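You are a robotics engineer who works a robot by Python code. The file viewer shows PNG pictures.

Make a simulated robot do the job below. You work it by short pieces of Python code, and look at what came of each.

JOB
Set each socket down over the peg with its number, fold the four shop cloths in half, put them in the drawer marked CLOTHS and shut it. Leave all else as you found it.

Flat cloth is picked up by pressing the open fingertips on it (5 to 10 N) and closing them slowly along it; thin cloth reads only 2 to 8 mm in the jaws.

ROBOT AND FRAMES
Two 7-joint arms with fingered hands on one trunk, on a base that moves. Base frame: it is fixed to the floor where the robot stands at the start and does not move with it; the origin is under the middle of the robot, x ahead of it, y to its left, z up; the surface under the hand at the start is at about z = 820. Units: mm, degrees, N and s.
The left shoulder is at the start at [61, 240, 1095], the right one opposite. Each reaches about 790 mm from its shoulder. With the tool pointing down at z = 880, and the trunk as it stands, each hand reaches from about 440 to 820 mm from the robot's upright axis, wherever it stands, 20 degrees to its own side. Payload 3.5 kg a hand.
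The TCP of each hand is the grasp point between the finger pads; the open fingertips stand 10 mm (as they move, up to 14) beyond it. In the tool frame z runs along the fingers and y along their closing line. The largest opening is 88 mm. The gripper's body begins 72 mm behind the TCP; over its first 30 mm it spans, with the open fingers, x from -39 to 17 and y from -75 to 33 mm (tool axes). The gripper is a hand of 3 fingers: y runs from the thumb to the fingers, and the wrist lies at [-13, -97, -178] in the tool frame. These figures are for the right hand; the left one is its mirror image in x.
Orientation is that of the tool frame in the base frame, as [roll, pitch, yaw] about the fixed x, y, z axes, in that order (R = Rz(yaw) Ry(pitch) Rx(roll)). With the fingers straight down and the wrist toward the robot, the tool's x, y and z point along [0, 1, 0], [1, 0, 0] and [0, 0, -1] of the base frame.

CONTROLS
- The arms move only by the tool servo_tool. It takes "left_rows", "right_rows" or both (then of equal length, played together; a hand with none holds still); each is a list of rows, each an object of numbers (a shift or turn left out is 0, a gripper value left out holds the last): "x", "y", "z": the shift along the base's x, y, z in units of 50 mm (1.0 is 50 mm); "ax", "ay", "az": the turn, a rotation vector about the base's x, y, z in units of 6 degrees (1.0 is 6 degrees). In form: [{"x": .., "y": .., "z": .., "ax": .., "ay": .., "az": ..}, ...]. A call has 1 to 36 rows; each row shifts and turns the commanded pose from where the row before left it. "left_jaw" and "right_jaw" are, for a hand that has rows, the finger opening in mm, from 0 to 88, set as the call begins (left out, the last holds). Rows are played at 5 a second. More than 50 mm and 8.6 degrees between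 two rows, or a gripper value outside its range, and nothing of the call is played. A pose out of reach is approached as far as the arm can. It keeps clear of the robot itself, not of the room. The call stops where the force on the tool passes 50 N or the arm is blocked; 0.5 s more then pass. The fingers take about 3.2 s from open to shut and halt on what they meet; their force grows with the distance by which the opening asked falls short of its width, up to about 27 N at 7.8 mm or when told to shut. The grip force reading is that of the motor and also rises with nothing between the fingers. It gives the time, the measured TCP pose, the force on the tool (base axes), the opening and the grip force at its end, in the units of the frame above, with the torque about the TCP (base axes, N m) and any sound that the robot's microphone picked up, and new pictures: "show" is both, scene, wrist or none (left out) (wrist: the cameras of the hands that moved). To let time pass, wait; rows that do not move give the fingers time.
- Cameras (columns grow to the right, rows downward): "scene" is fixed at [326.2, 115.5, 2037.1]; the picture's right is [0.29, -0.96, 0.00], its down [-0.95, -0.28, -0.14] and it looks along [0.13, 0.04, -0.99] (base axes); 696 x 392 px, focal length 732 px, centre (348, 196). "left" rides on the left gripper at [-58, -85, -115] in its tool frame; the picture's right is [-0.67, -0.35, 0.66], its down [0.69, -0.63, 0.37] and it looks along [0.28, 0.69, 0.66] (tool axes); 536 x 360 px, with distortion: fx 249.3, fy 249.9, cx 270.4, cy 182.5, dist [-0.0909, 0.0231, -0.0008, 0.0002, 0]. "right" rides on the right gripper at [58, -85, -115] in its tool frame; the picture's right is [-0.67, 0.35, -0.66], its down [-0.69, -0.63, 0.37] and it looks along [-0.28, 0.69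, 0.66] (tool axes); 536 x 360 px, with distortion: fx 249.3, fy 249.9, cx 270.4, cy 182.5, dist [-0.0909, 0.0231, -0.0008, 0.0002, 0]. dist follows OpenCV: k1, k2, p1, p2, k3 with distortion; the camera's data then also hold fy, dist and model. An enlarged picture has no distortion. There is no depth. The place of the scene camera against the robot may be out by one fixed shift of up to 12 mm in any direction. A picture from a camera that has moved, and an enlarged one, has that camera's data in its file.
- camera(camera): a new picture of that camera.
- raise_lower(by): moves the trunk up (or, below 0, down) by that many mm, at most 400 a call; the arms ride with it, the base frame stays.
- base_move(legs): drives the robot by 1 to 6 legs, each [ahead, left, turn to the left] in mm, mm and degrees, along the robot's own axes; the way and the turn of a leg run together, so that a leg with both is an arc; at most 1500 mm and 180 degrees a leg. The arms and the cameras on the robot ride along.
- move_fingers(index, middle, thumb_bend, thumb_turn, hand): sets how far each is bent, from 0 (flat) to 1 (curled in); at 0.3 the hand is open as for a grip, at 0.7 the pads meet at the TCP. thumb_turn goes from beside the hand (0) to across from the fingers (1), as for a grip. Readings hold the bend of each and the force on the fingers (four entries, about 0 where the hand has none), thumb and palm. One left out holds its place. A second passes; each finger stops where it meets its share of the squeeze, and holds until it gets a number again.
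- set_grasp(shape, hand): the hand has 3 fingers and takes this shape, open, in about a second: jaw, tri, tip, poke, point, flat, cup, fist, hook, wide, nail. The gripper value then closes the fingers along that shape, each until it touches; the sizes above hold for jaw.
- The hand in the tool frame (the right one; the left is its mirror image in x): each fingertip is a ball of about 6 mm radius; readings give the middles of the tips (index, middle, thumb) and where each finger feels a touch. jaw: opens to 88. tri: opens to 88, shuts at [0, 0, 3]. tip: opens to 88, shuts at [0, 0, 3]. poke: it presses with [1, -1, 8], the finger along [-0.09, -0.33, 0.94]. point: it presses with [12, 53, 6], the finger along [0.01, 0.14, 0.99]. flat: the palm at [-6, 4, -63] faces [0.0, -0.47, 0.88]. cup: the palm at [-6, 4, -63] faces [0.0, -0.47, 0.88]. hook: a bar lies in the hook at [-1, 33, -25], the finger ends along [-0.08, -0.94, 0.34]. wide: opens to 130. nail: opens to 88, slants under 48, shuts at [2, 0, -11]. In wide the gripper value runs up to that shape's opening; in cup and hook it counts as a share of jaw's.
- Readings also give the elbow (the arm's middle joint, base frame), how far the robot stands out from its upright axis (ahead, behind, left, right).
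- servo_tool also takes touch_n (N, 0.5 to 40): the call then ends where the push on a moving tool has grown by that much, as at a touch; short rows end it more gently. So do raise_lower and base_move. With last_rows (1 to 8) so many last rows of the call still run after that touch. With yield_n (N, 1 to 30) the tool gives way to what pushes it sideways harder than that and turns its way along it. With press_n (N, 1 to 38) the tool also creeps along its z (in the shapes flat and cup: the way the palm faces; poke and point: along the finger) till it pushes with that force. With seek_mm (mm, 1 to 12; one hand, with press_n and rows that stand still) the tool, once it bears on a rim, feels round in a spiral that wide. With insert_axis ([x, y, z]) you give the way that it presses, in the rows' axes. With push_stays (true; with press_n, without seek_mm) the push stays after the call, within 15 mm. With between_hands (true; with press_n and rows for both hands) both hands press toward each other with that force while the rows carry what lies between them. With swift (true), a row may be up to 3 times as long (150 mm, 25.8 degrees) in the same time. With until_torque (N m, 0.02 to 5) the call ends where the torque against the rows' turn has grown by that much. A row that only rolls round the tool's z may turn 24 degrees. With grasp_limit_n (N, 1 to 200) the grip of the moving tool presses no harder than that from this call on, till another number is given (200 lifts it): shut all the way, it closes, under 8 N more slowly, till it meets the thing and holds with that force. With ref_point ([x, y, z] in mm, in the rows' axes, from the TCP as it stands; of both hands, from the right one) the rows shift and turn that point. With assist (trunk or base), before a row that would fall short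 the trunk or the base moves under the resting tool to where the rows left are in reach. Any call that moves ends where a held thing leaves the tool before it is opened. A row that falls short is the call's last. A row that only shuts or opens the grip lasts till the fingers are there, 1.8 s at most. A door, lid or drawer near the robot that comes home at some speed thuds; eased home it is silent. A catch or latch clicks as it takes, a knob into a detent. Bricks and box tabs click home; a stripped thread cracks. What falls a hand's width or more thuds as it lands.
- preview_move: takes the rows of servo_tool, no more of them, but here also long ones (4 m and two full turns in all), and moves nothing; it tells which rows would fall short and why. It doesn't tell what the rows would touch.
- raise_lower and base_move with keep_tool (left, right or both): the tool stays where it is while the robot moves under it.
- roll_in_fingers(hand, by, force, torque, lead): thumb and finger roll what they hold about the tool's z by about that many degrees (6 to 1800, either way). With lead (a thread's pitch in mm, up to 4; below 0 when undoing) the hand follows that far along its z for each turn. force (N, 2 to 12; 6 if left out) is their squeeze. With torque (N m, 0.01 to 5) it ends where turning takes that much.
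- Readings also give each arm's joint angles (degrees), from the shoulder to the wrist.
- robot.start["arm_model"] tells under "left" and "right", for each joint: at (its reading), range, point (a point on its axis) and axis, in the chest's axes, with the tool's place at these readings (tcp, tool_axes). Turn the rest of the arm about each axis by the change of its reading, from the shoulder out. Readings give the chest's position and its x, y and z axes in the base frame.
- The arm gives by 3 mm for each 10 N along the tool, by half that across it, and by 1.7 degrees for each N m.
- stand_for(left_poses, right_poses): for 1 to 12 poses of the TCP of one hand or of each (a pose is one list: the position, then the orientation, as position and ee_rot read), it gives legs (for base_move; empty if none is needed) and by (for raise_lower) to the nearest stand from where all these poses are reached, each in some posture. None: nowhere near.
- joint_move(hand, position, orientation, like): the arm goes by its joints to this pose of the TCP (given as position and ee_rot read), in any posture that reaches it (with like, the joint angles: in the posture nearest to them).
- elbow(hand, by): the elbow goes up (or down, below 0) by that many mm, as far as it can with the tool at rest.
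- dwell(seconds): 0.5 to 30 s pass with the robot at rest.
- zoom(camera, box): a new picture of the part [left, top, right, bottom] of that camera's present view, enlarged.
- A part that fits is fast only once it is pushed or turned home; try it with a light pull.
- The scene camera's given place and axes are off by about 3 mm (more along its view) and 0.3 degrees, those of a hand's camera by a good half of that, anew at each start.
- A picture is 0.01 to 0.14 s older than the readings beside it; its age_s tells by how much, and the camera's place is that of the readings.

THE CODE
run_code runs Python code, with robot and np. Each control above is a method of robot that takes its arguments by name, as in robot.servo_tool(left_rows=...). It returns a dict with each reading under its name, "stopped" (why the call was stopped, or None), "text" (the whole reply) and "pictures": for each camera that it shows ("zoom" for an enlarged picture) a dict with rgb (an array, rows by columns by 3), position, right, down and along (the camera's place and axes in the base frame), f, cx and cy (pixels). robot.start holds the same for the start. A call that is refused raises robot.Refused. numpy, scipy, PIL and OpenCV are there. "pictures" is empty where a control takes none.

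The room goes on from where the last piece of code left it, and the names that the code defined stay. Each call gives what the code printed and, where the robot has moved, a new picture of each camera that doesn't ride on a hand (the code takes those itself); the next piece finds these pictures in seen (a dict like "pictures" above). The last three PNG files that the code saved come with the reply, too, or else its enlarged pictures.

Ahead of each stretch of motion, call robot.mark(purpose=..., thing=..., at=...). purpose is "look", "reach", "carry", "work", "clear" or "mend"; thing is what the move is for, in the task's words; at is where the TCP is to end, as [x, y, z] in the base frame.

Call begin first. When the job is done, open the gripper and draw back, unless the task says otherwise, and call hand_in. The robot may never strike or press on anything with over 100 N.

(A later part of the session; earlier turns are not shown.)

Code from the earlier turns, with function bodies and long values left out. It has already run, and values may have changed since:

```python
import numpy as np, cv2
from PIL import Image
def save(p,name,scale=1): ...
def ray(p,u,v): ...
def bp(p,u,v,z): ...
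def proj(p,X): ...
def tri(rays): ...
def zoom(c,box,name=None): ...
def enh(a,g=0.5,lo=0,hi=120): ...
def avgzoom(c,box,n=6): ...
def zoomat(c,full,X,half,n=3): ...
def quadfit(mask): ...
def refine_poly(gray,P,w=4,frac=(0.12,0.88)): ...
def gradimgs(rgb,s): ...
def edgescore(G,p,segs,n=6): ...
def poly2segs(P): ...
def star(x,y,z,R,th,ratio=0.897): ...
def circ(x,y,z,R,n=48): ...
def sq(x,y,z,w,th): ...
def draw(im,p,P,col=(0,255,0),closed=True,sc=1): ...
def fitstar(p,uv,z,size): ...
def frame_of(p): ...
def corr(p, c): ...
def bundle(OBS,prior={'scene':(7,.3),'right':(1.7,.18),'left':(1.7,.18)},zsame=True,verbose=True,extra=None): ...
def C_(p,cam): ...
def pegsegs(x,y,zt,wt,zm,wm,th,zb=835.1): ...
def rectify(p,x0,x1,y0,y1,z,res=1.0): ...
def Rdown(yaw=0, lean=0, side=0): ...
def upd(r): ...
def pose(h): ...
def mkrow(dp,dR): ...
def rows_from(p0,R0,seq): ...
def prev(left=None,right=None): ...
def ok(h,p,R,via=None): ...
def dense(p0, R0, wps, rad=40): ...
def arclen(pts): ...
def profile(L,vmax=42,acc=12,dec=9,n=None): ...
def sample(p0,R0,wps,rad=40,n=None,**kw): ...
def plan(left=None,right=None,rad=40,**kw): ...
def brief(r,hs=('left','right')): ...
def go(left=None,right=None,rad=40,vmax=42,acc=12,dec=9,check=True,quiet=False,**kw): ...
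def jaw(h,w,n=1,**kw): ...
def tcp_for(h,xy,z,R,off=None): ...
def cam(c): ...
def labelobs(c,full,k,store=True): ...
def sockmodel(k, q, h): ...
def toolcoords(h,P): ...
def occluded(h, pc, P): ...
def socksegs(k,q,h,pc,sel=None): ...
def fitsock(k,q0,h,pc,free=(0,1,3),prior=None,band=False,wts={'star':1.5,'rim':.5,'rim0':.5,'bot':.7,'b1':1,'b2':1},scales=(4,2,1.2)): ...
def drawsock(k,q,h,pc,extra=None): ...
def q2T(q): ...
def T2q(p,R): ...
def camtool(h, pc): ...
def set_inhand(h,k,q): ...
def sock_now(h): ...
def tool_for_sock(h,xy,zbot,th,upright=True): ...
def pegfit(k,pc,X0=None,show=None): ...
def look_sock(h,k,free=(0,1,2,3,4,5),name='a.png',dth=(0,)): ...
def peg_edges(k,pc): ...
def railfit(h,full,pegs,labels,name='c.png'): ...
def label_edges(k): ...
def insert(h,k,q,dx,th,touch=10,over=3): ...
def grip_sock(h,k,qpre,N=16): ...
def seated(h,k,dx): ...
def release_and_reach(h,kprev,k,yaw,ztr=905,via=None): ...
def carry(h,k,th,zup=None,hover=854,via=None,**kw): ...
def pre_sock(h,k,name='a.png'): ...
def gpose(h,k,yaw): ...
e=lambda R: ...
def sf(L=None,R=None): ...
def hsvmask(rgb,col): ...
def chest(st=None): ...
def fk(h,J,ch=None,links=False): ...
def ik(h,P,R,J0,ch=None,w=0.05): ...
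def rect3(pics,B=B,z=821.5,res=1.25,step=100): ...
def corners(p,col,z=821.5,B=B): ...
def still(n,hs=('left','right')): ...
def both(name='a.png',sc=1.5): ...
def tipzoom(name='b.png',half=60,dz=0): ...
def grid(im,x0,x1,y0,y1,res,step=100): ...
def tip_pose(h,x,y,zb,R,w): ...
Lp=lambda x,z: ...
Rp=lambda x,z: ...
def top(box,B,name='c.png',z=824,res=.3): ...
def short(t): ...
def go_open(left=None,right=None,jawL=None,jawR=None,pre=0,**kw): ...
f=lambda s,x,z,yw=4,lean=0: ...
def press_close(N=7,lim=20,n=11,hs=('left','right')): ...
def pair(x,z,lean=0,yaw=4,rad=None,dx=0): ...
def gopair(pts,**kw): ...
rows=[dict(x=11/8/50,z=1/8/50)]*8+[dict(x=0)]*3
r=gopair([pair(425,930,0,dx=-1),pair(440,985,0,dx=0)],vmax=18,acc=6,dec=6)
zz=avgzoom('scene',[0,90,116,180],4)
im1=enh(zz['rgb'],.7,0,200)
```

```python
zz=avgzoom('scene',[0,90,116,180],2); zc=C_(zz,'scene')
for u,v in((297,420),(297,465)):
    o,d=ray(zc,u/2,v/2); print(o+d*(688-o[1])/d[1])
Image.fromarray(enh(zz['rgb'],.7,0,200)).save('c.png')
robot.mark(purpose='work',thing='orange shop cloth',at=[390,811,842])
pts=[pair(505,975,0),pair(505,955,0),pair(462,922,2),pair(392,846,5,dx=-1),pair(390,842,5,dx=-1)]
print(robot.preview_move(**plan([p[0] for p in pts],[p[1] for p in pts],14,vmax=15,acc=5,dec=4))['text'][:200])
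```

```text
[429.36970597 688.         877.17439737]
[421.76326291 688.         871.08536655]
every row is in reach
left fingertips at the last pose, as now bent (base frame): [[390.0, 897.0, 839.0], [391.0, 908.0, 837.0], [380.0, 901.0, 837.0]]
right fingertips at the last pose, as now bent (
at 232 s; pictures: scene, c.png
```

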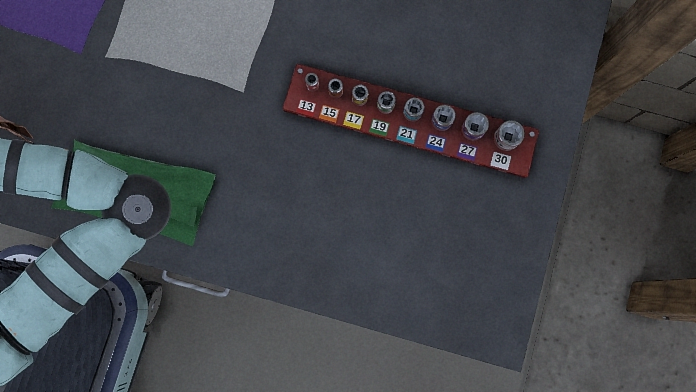

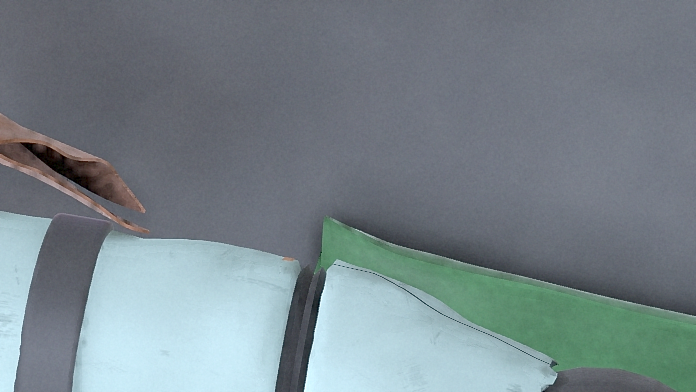

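```python
pts=[pair(528,962,0),pair(528,938,0),pair(478,917,2),pair(394,848,5,dx=-1),pair(390,842,5,dx=-1)]
r=gopair(pts,rad=14,vmax=16,acc=5,dec=4)
a,b=both()
zz=avgzoom('scene',[0,90,116,180],4); im1=enh(zz['rgb'],.7,0,200)
Image.fromarray(im1).resize((1392,784),Image.LANCZOS).save('b.png')
Image.fromarray(enh(rect3([a,b],B=(320,600,650,980),z=826,res=.6,step=50),.7,0,200)).save('c.png')
```

```text
t 236.3 stopped: None
  left [390.9, 900.9, 841.8] [175.6, 0.1, 85.9] F [-0.4, -1.0, 1.4] w 0.0 gf 13.7 J [49.7, 40.1, -53.5, 142.3, 69.7, -138.8, 128.0]
  right [388.1, 720.9, 841.3] [175.2, -0.2, 94.2] F [-1.7, 1.2, 1.7] w 0.0 gf 13.7 J [48.8, 39.1, -53.6, 142.8, 69.6, -141.0, 129.4]
  > left joints allow a turn about the tool's z of: [330.0, -10.0]
  > right joints allow a turn about the tool's z of: [0.0, -340.0]
at 236 s; pictures: scene, a.png, b.png, c.png
```

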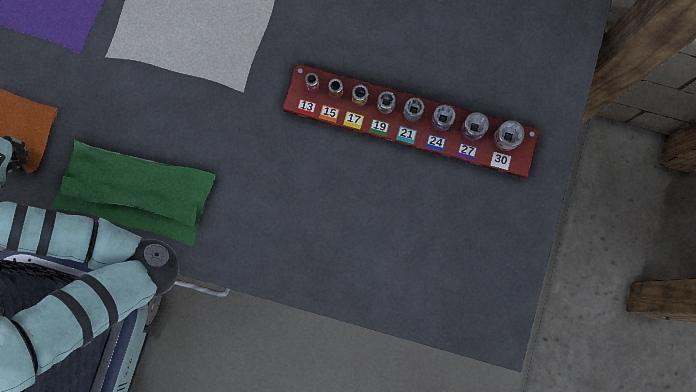

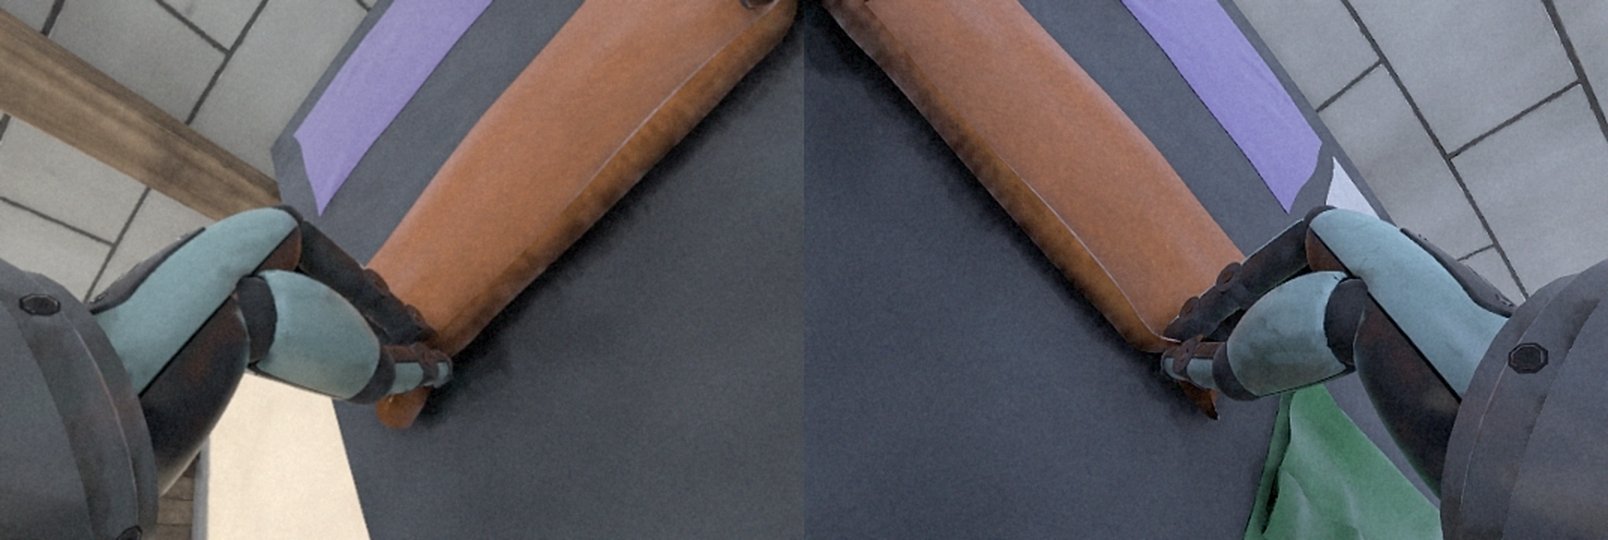

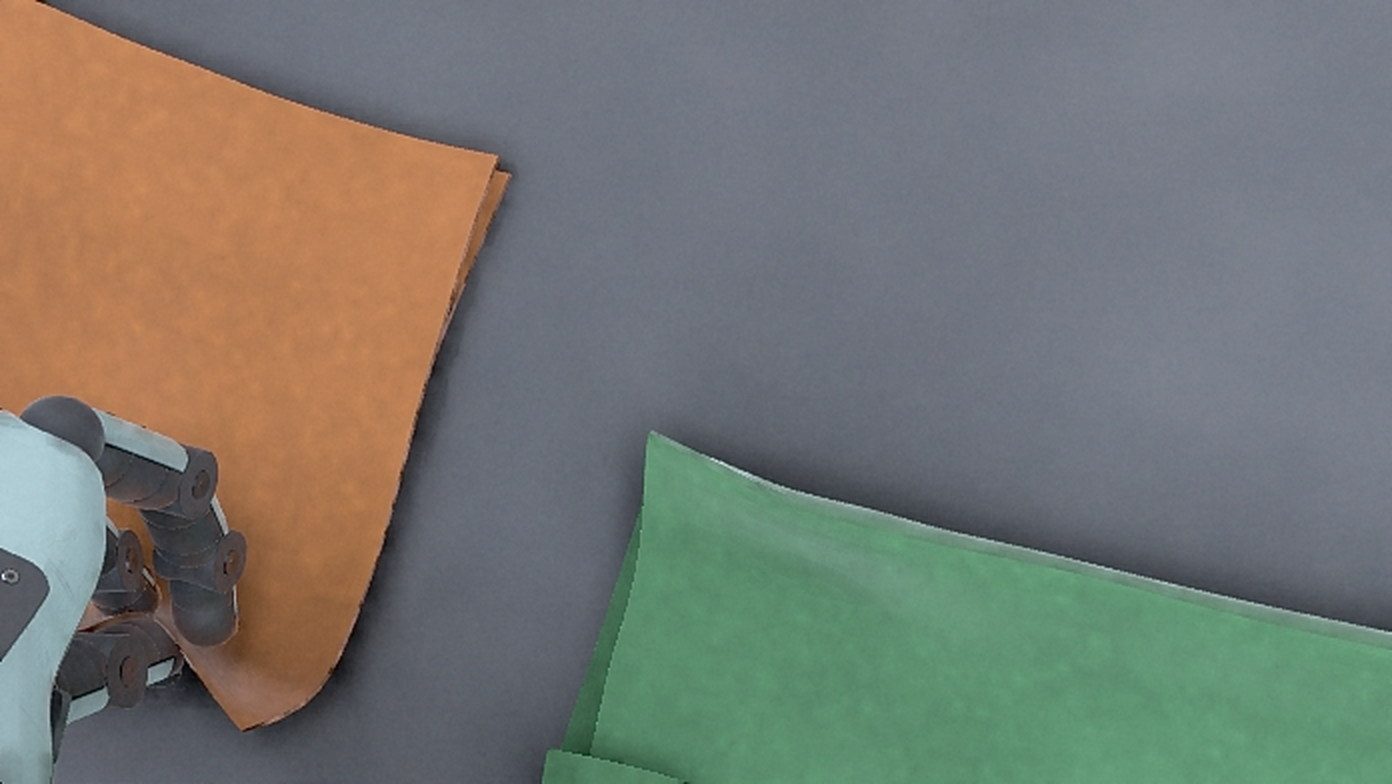

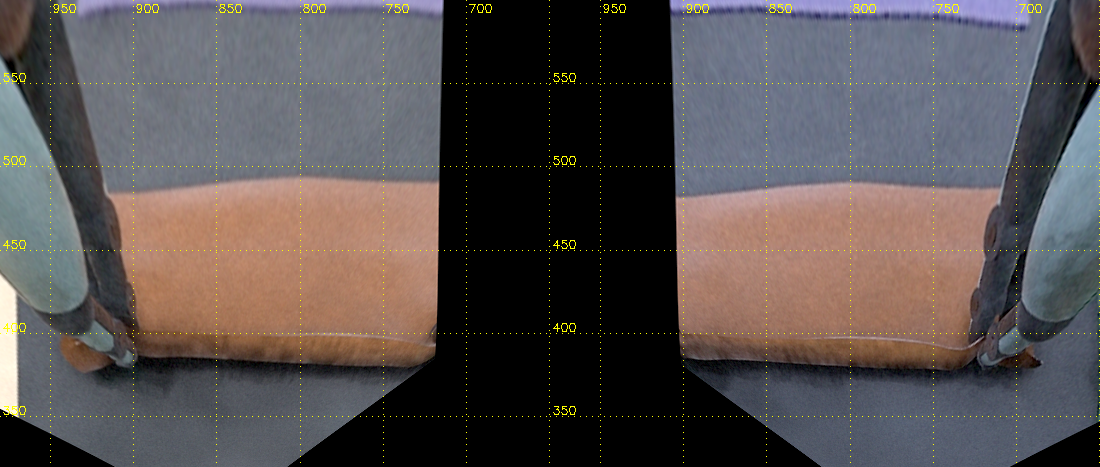

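```python
robot.mark(purpose='clear',thing='orange shop cloth',at=[420,811,905])
pts=[pair(391,846,5,dx=-1),pair(395,880,3),pair(425,910,0.6)]
r=go_open(left=[p[0] for p in pts],right=[p[1] for p in pts],jawL=48,jawR=48,pre=5,rad=20,vmax=14,acc=4,dec=6)
a,b=both()
zz=avgzoom('scene',[0,90,116,180],4); im1=enh(zz['rgb'],.7,0,200)
Image.fromarray(im1).resize((1392,784),Image.LANCZOS).save('b.png')
Image.fromarray(enh(rect3([a,b],B=(320,900,650,980),z=824,res=.7,step=50),.7,0,200)).save('c.png')
```

```text
t 240.5 stopped: None
  left [425.0, 901.0, 910.2] [178.9, -0.1, 85.7] F [-1.1, -0.1, 0.7] w 46.9 gf 0.0 J [64.3, 43.4, -46.0, 137.7, 94.7, -142.6, 133.2]
  right [425.2, 720.7, 908.6] [179.3, 0.0, 93.9] F [-1.3, -0.4, 1.3] w 47.2 gf 0.1 J [65.8, 44.2, -47.8, 137.5, 94.9, -141.5, 134.9]
  > left joints allow a turn about the tool's z of: [160.0, -20.0]
  > right joints allow a turn about the tool's z of: [20.0, -160.0]
at 240 s; pictures: scene, a.png, b.png, c.png
```

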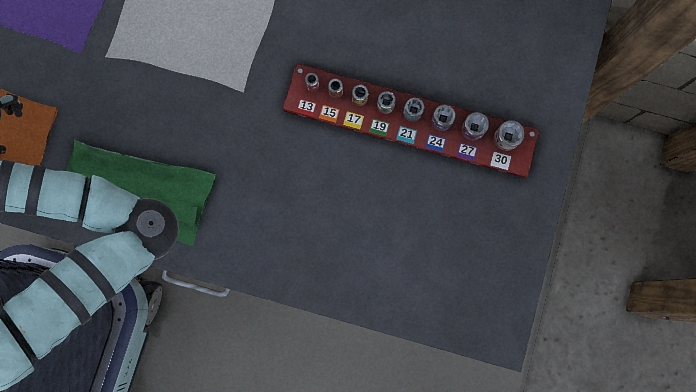

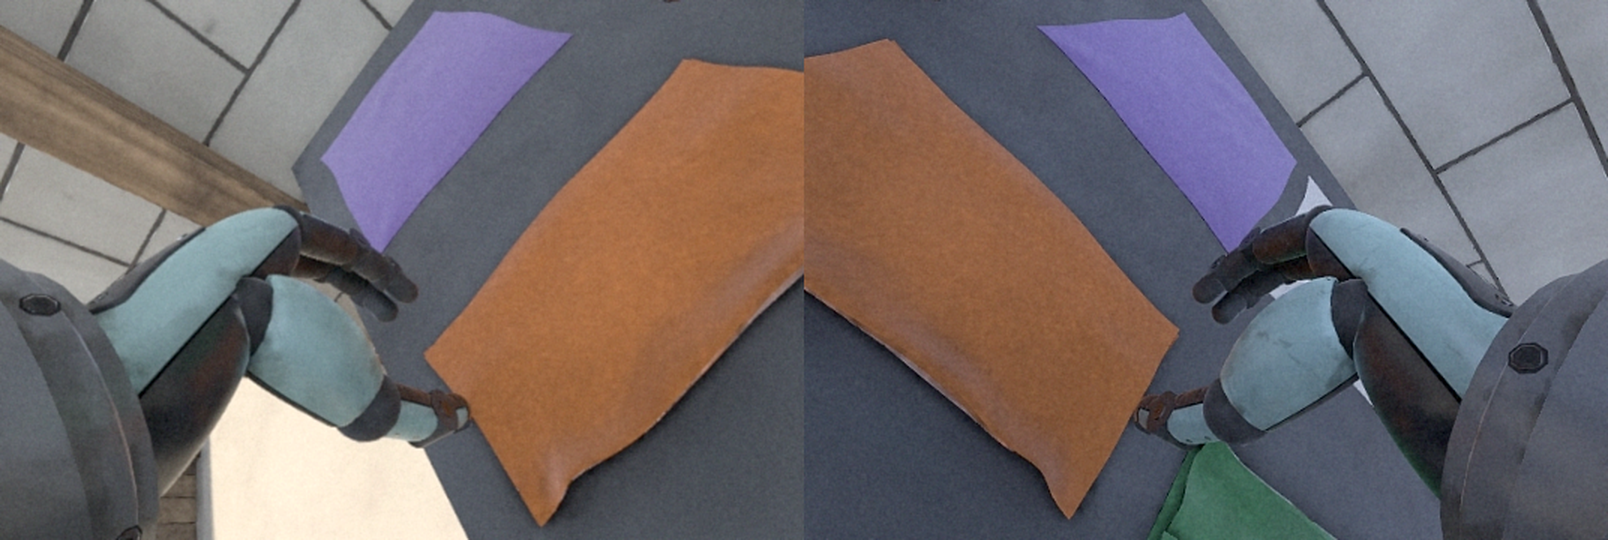

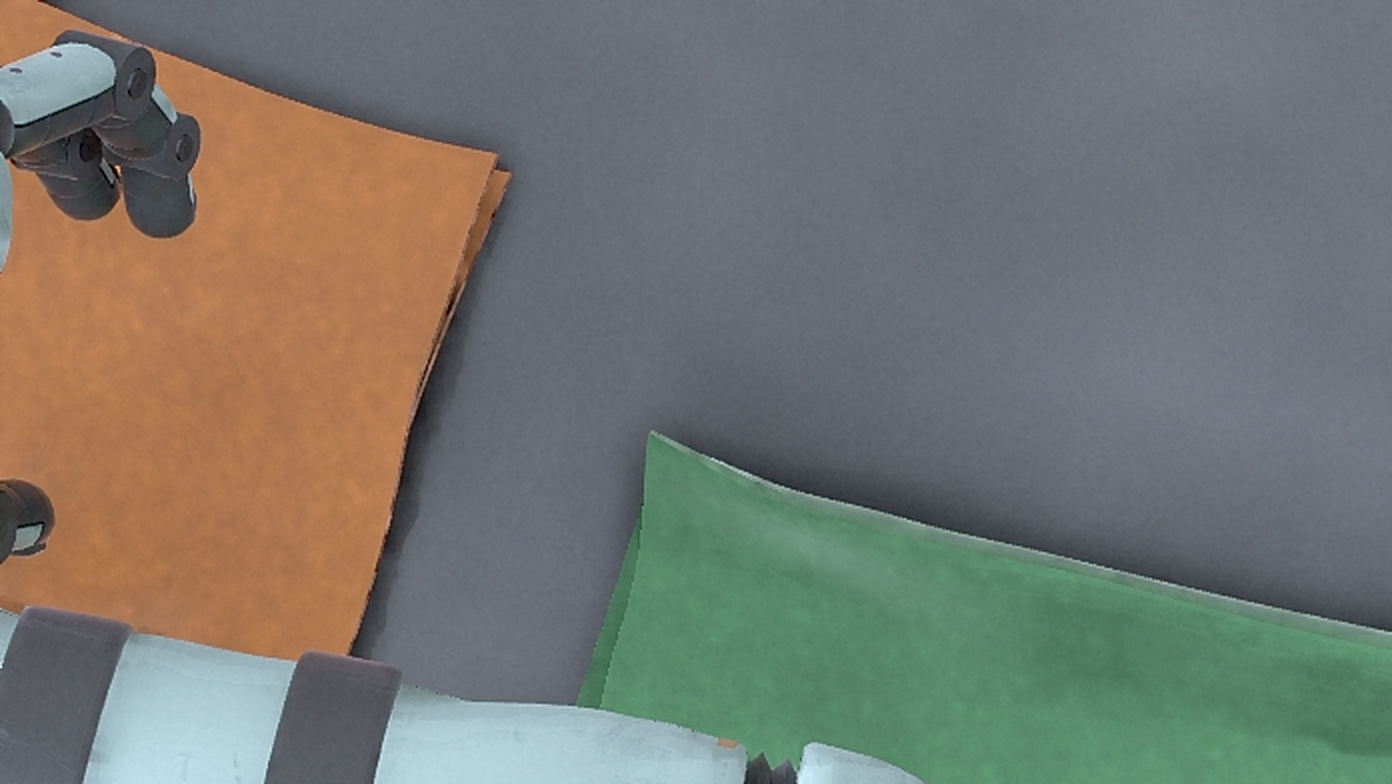

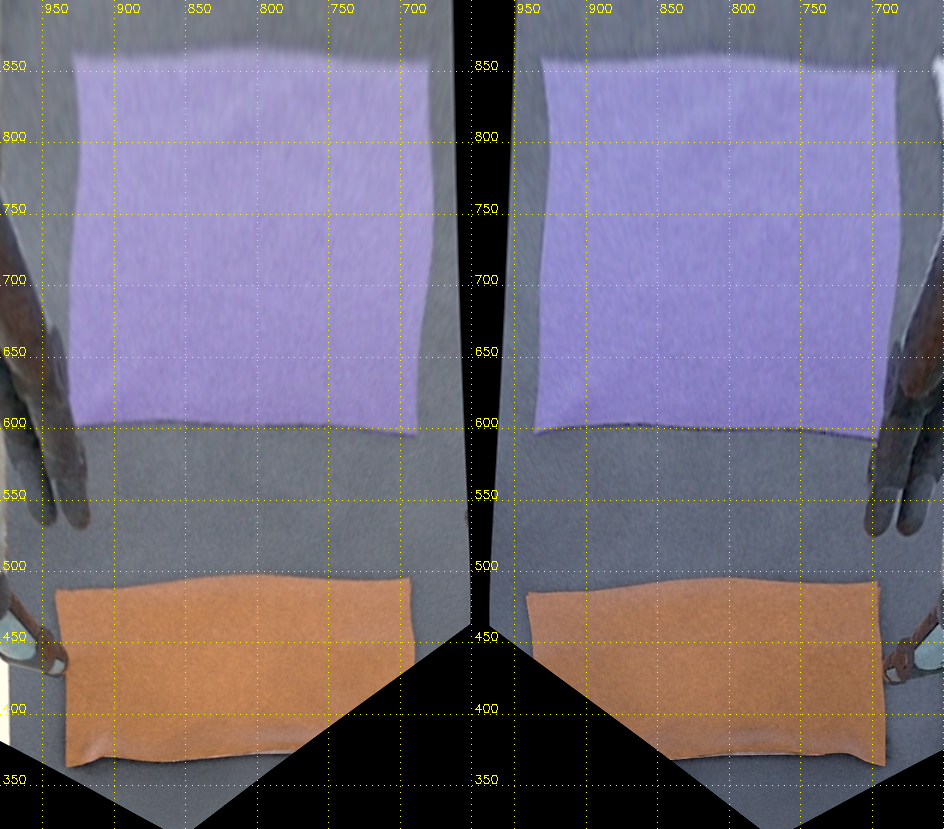

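```python
robot.mark(purpose='reach',thing='purple shop cloth',at=[729,804,833])
r=upd(robot.base_move(legs=[[66,-4,-0.4]])); print(r['robot x, y, heading'],r['stopped'],r['stands out'])
yl,yr=896,712
pts=[pair(700,900,0.6),pair(729,868,0.6,dx=-1.5)]
r=gopair(pts,rad=30,vmax=36)
a,b=both()
Image.fromarray(enh(rect3([a,b],B=(560,900,650,980),z=823,res=.5,step=50),.7,0,220)).save('c.png')
```

```text
[61.0, 806.1, -0.1] None [480.0, 250.0, 450.0, 450.0]
t 244.5 stopped: None
  left [730.5, 895.8, 867.6] [179.2, 0.0, 85.8] F [-1.6, -1.1, -0.2] w 46.9 gf 0.2 J [69.3, 28.2, -36.6, 78.9, 59.7, -96.1, 70.5]
  right [728.0, 711.6, 866.6] [179.4, 0.1, 94.0] F [-0.6, 0.7, -0.6] w 47.2 gf 0.1 J [69.8, 28.8, -37.9, 79.2, 60.4, -95.9, 71.5]
  > left joints allow a turn about the tool's z of: [80.0, -80.0]
  > right joints allow a turn about the tool's z of: [80.0, -90.0]
at 244 s; pictures: scene, a.png, c.png
```

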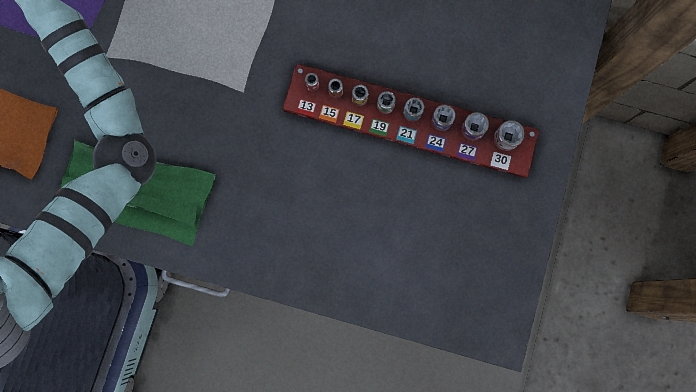

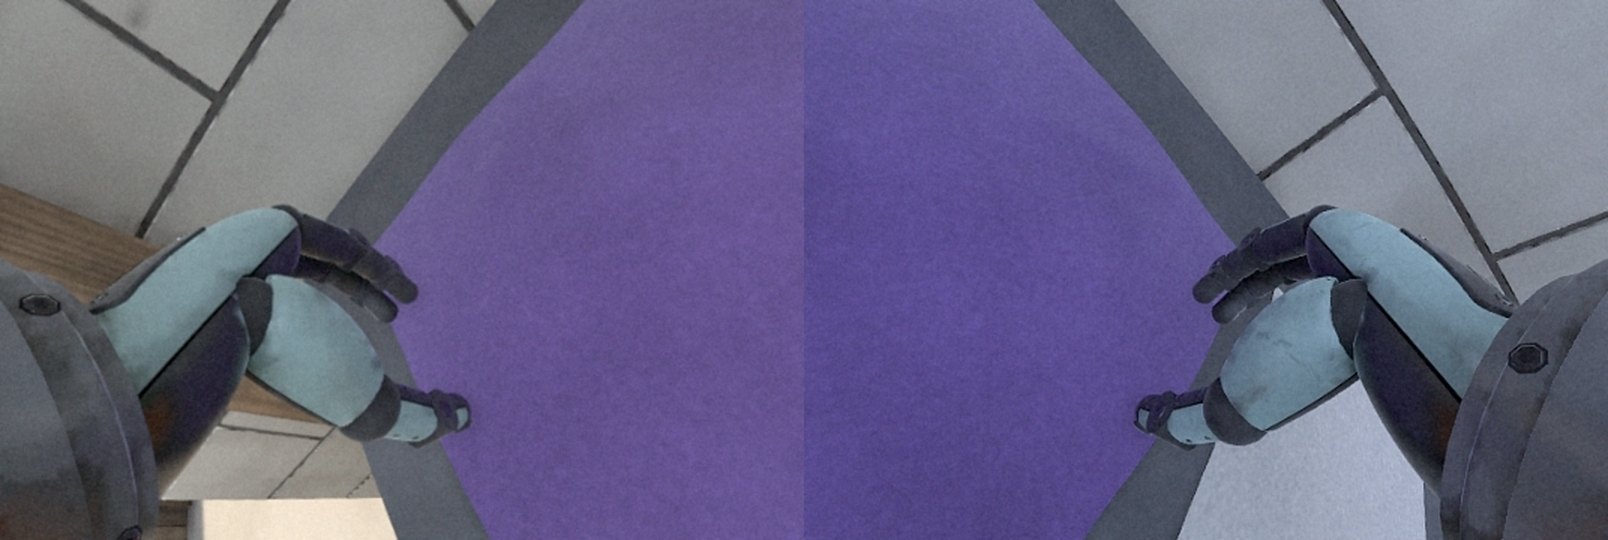

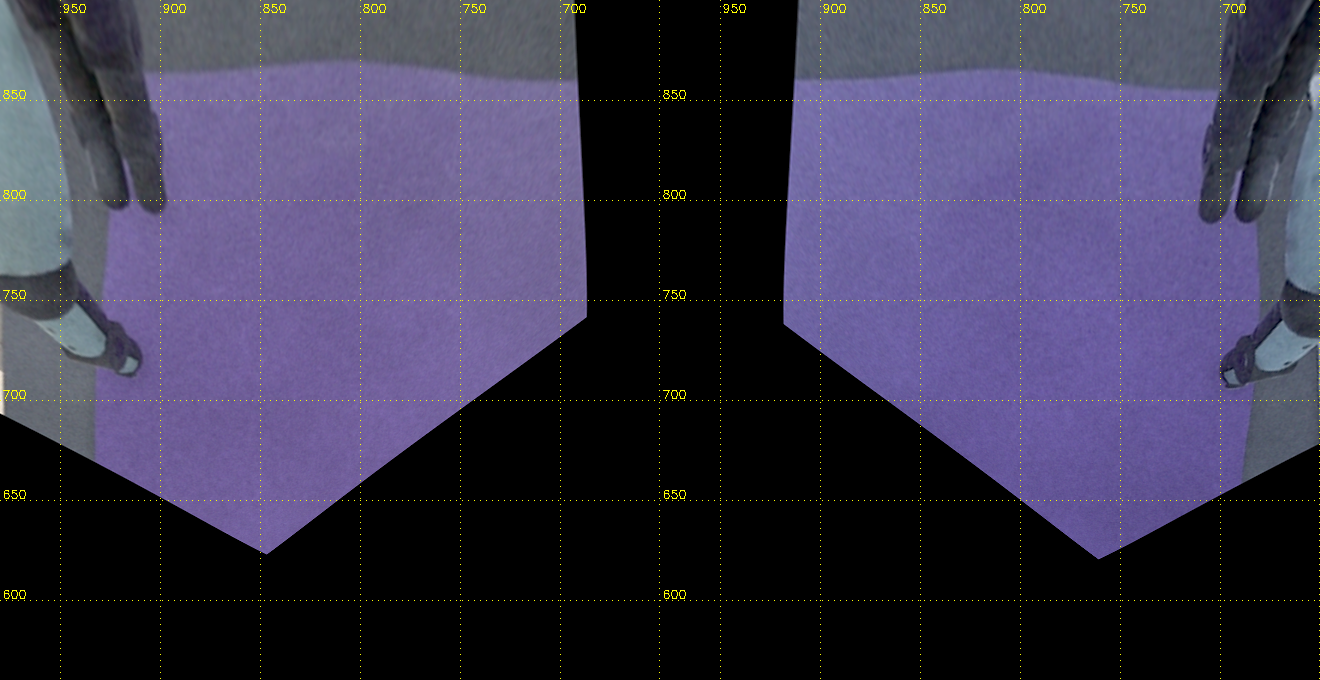

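```python
yl,yr=898,712
r=gopair([pair(730,842,0.6,dx=-2.5),pair(730,833,0.6,dx=-2.5)],rad=4,vmax=10,acc=5,dec=3,quiet=True); print(r['left_position'],r['right_position'],r['left_contact_force'],r['right_contact_force'],r['left_ee_rot'],r['right_ee_rot'])
robot.mark(purpose='work',thing='purple shop cloth',at=[730,805,831])
s4=[dict(x=0)]*4
r=upd(robot.servo_tool(left_rows=s4,right_rows=s4,press_n=6)); brief(r); print(r['left_finger forces'],r['right_finger forces'])
```

```text
[733.0, 897.9, 833.3] [727.6, 712.5, 832.3] [-1.2, -1.4, 1.5] [-1.5, -0.9, 1.9] [179.7, 0.1, 86.3] [179.3, 0.1, 94.0]
t 247.3 stopped: None
  left [732.4, 898.1, 831.8] [179.5, 0.1, 86.2] F [-0.6, -1.9, 4.9] w 47.9 gf 0.0 J [67.0, 27.2, -38.1, 75.8, 55.6, -90.2, 68.4]
  right [727.0, 712.3, 830.4] [179.4, 0.1, 94.0] F [-1.2, -0.9, 5.5] w 47.9 gf 0.0 J [67.1, 27.6, -39.6, 77.1, 56.0, -90.2, 69.7]
  > left joints allow a turn about the tool's z of: [80.0, -70.0]
  > right joints allow a turn about the tool's z of: [80.0, -80.0]
[0.1, 0.1, 0.1, 0.1, 0.0, 0.0] [0.0, 0.0, 0.0, 0.0, 0.0, 0.0]
at 247 s; pictures: scene
```

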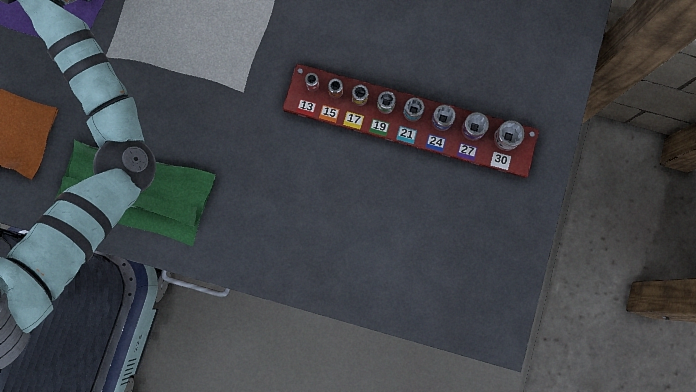

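```python
s=[dict(x=0)]*7
r=upd(robot.servo_tool(left_rows=s,right_rows=s,left_jaw=22,right_jaw=22,grasp_limit_n=20)); brief(r); print(r['left_fingertips'],r['right_fingertips'])
a,b=both(); tipzoom('b.png',60)
```

```text
t 249.2 stopped: stopped in row 1 (left hand): the held thing left the tool; the commanded pose is now the measured one
  left [731.4, 897.7, 832.2] [179.6, 0.2, 86.3] F [-1.5, 0.9, 5.2] w 21.8 gf 0.0 J [66.9, 27.2, -38.0, 76.1, 55.7, -90.5, 68.8]
  right [726.9, 713.0, 830.1] [179.3, 0.1, 94.0] F [-0.7, 1.8, 4.1] w 11.9 gf 9.5 J [67.0, 27.6, -39.7, 77.1, 55.8, -90.1, 69.8]
  > left joints allow a turn about the tool's z of: [80.0, -70.0]
  > right joints allow a turn about the tool's z of: [80.0, -80.0]
  > stopped in row 1 (left hand): the held thing left the tool; the commanded pose is now the measured one
[[-5.1, 20.0, 4.4], [8.7, 17.4, 3.8], [0.6, -18.4, 3.6]] [[4.2, 8.0, 2.2], [-10.4, 10.0, 2.7], [1.0, -5.3, 0.2]]
at 249 s; pictures: scene, a.png, b.png
```

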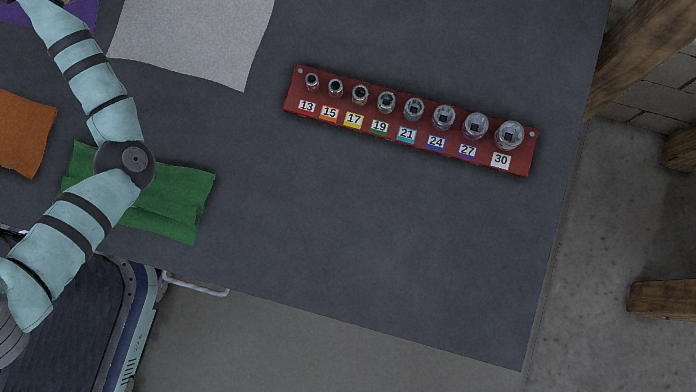

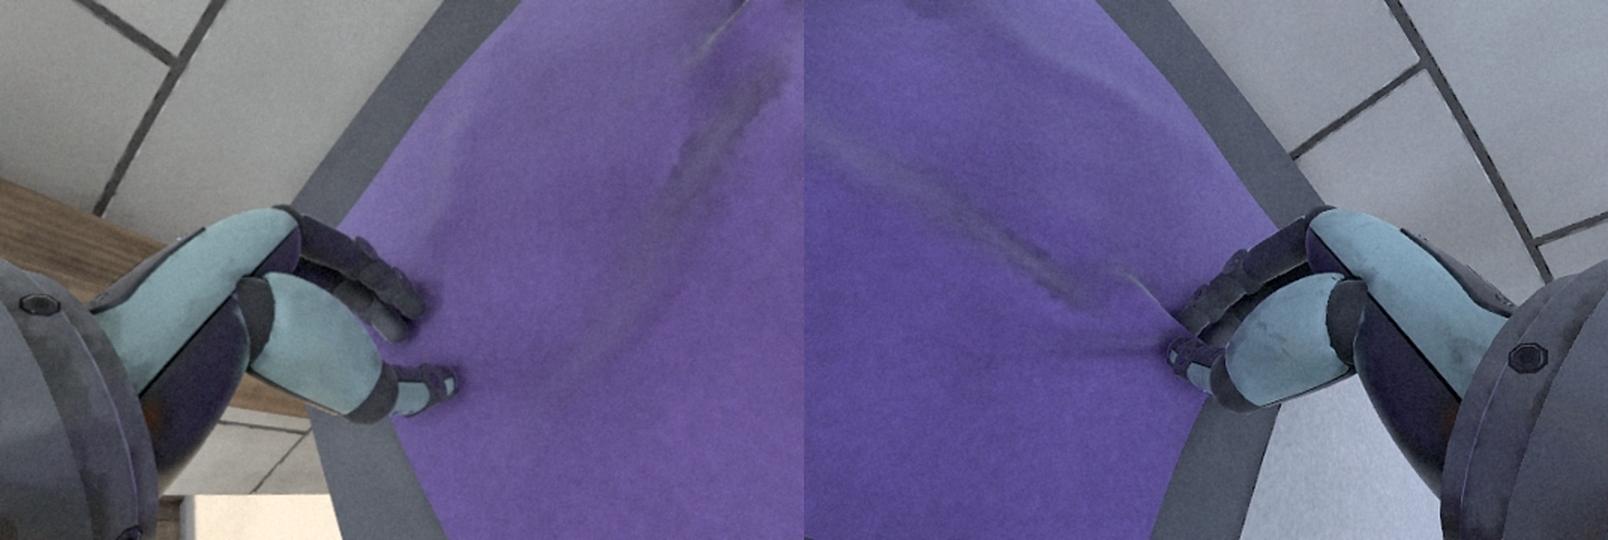

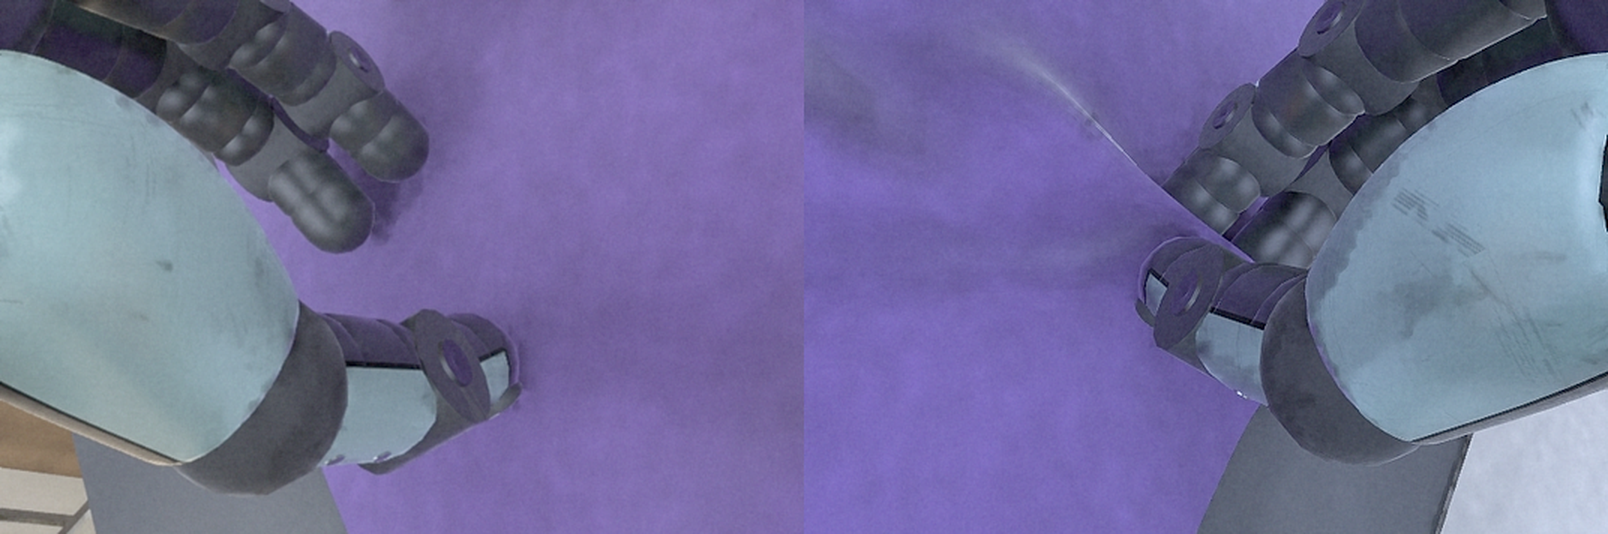

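```python
s=cam('scene')
Image.fromarray(enh(rect3([a,b,s],B=(560,900,650,980),z=823,res=.65,step=50),1.0,30,200)).save('c.png')
print(r['left_finger forces'],r['right_finger forces'],r['left_wrist_torque'],r['right_wrist_torque'])
```

```text
[0.0, 0.0, 0.1, 0.1, 0.0, 0.0] [0.0, 0.0, 0.1, 0.0, 0.0, 0.1] [-0.13, 0.16, -0.04] [-0.13, 0.17, -0.18]
at 249 s; pictures: c.png
```

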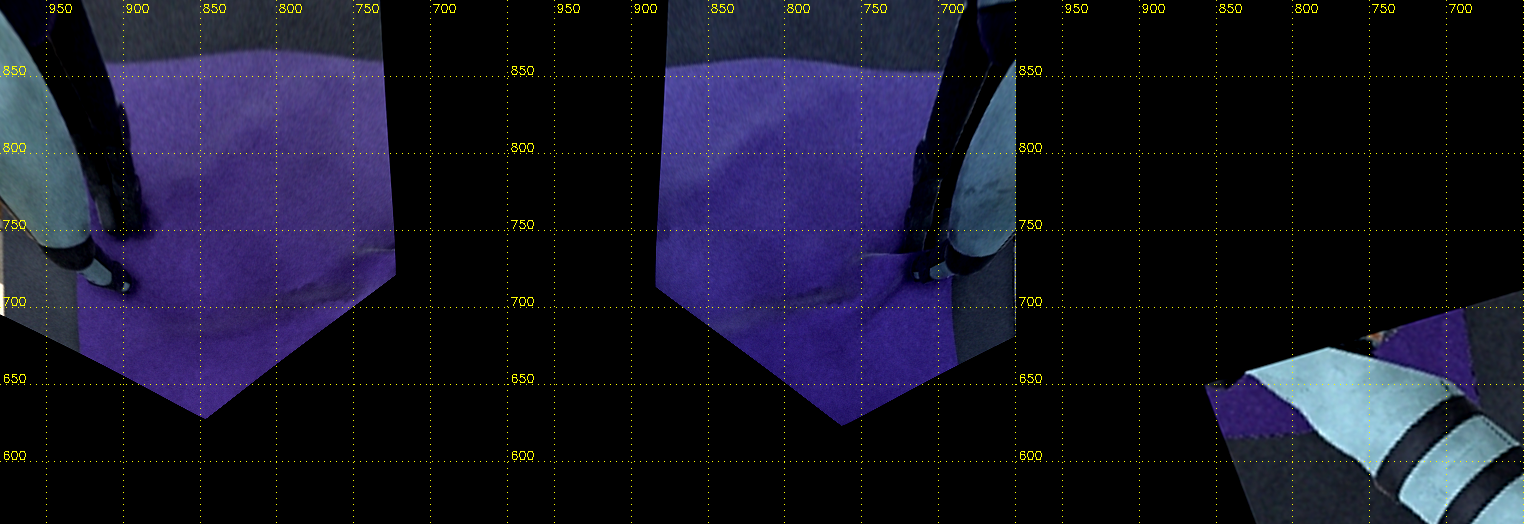

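```python
robot.mark(purpose='mend',thing='purple shop cloth',at=[730,898,832])
L=[dict(z=5/50),dict(z=5/50)]+[dict(x=0)]*6
R=[dict(x=0)]*4+[dict(z=4/50),dict(z=7/50),dict(z=7/50),dict(z=4/50)]
r=upd(robot.servo_tool(left_rows=L,right_rows=R,left_jaw=48,right_jaw=0,grasp_limit_n=14)); brief(r); print(r['left_fingertips'],r['right_fingertips'])
a,b=both(); tipzoom('b.png',60)
s=cam('scene')
Image.fromarray(enh(rect3([a,b,s],B=(560,900,650,980),z=823,res=.65,step=50),1.0,30,200)).save('c.png')
```

```text
t 251.3 stopped: None
  left [732.3, 898.5, 840.9] [179.7, 0.2, 86.3] F [0.4, -1.0, -0.1] w 49.5 gf 0.1 J [67.5, 27.5, -37.4, 76.7, 56.9, -92.1, 69.0]
  right [727.4, 712.5, 851.5] [179.3, 0.1, 94.0] F [-1.6, 0.9, 0.3] w 5.9 gf 14.5 J [68.4, 28.1, -38.4, 78.6, 58.3, -93.8, 70.8]
  > left joints allow a turn about the tool's z of: [80.0, -80.0]
  > right joints allow a turn about the tool's z of: [80.0, -80.0]
[[-5.1, 30.0, 3.3], [9.3, 30.3, 3.3], [0.0, -31.7, 2.8]] [[5.4, 6.7, 4.0], [-9.1, 6.8, 2.2], [1.2, -4.9, 1.4]]
at 251 s; pictures: scene, a.png, b.png, c.png
```

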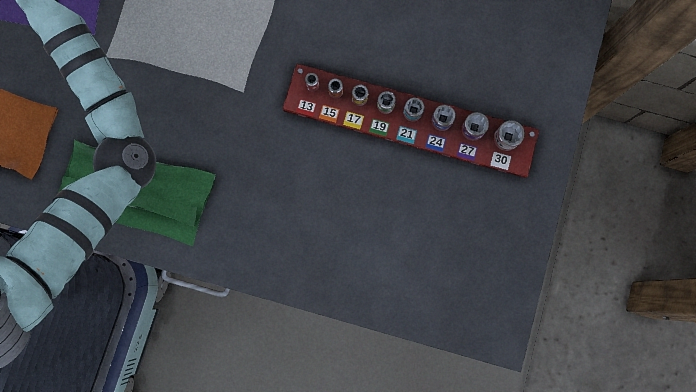

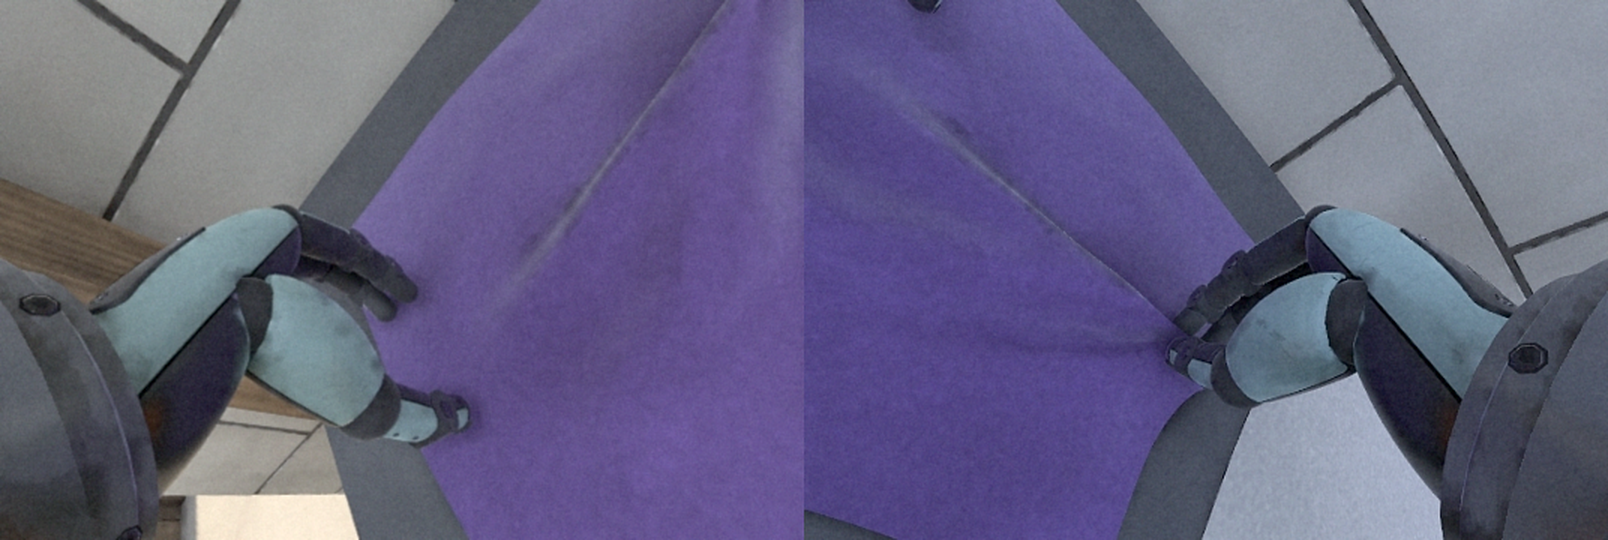

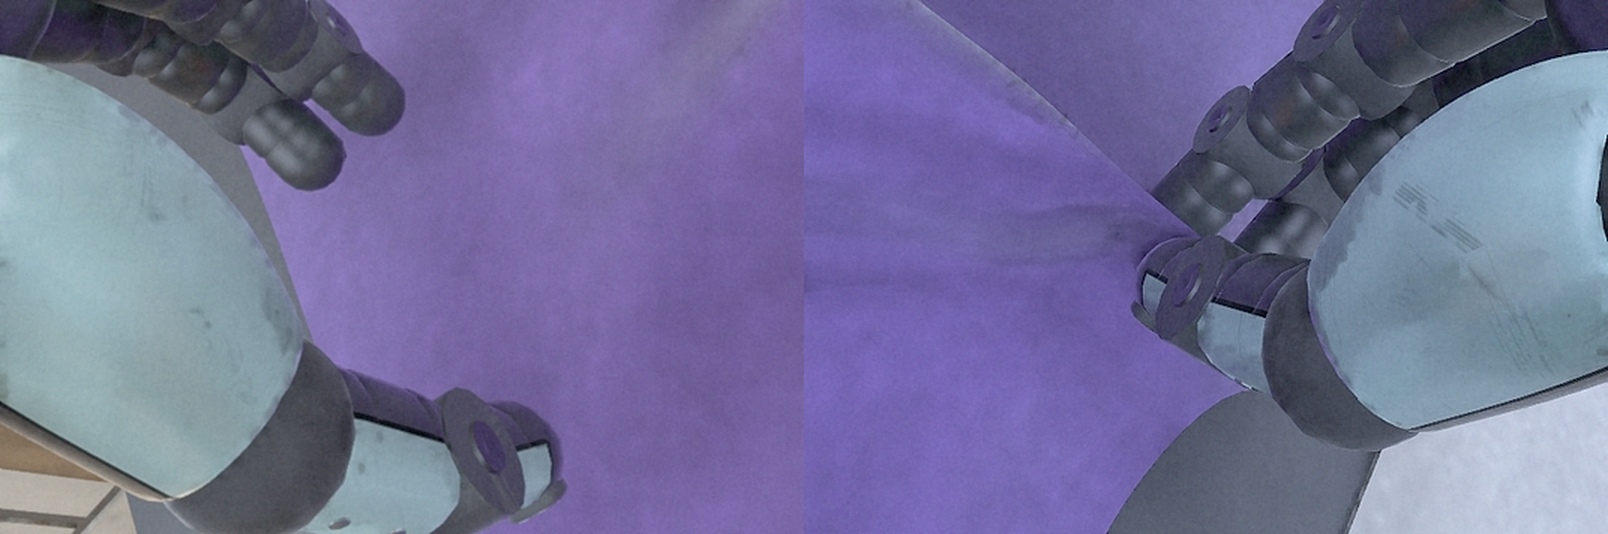

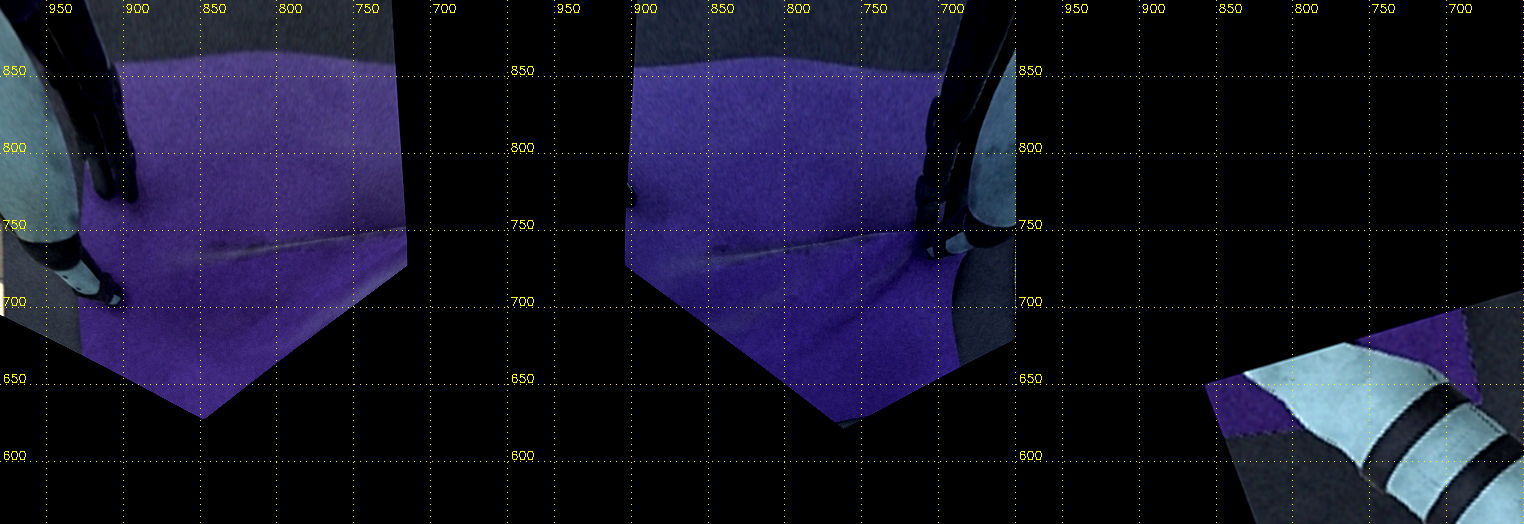

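```python
r=go(left=[(np.array([730,897,833.]),Rdown(-4,0.6))],vmax=6,acc=4,dec=3,quiet=True); print(r['left_position'],r['left_contact_force'])
r=upd(robot.servo_tool(left_rows=[dict(x=0)]*4,press_n=8)); brief(r,['left']); print(r['left_fingertips'])
r=upd(robot.servo_tool(left_rows=[dict(x=0)]*5,left_jaw=22,grasp_limit_n=20)); brief(r,['left']); print(r['left_fingertips'])
a,b=both(); tipzoom('b.png',60)
```

```text
[730.0, 896.6, 832.9] [0.5, -0.5, 1.2]
t 253.2 stopped: None
  left [730.3, 896.4, 831.8] [179.3, 0.0, 86.3] F [0.1, -0.3, 7.9] w 49.2 gf 0.0 J [66.6, 27.1, -38.0, 76.6, 55.2, -90.7, 69.1]
  > left joints allow a turn about the tool's z of: [80.0, -80.0]
[[-5.1, 30.0, 3.3], [9.3, 30.3, 3.3], [0.0, -31.7, 2.8]]
t 255.1 stopped: None
  left [730.2, 896.0, 830.6] [179.1, 0.0, 86.3] F [2.3, 0.7, 6.2] w 11.9 gf 1.4 J [66.5, 27.0, -38.1, 76.8, 54.8, -90.5, 69.2]
  > left joints allow a turn about the tool's z of: [80.0, -80.0]
[[-5.0, 7.1, 2.8], [9.3, 9.7, 1.7], [-1.5, -9.1, 0.3]]
at 255 s; pictures: scene, a.png, b.png
```

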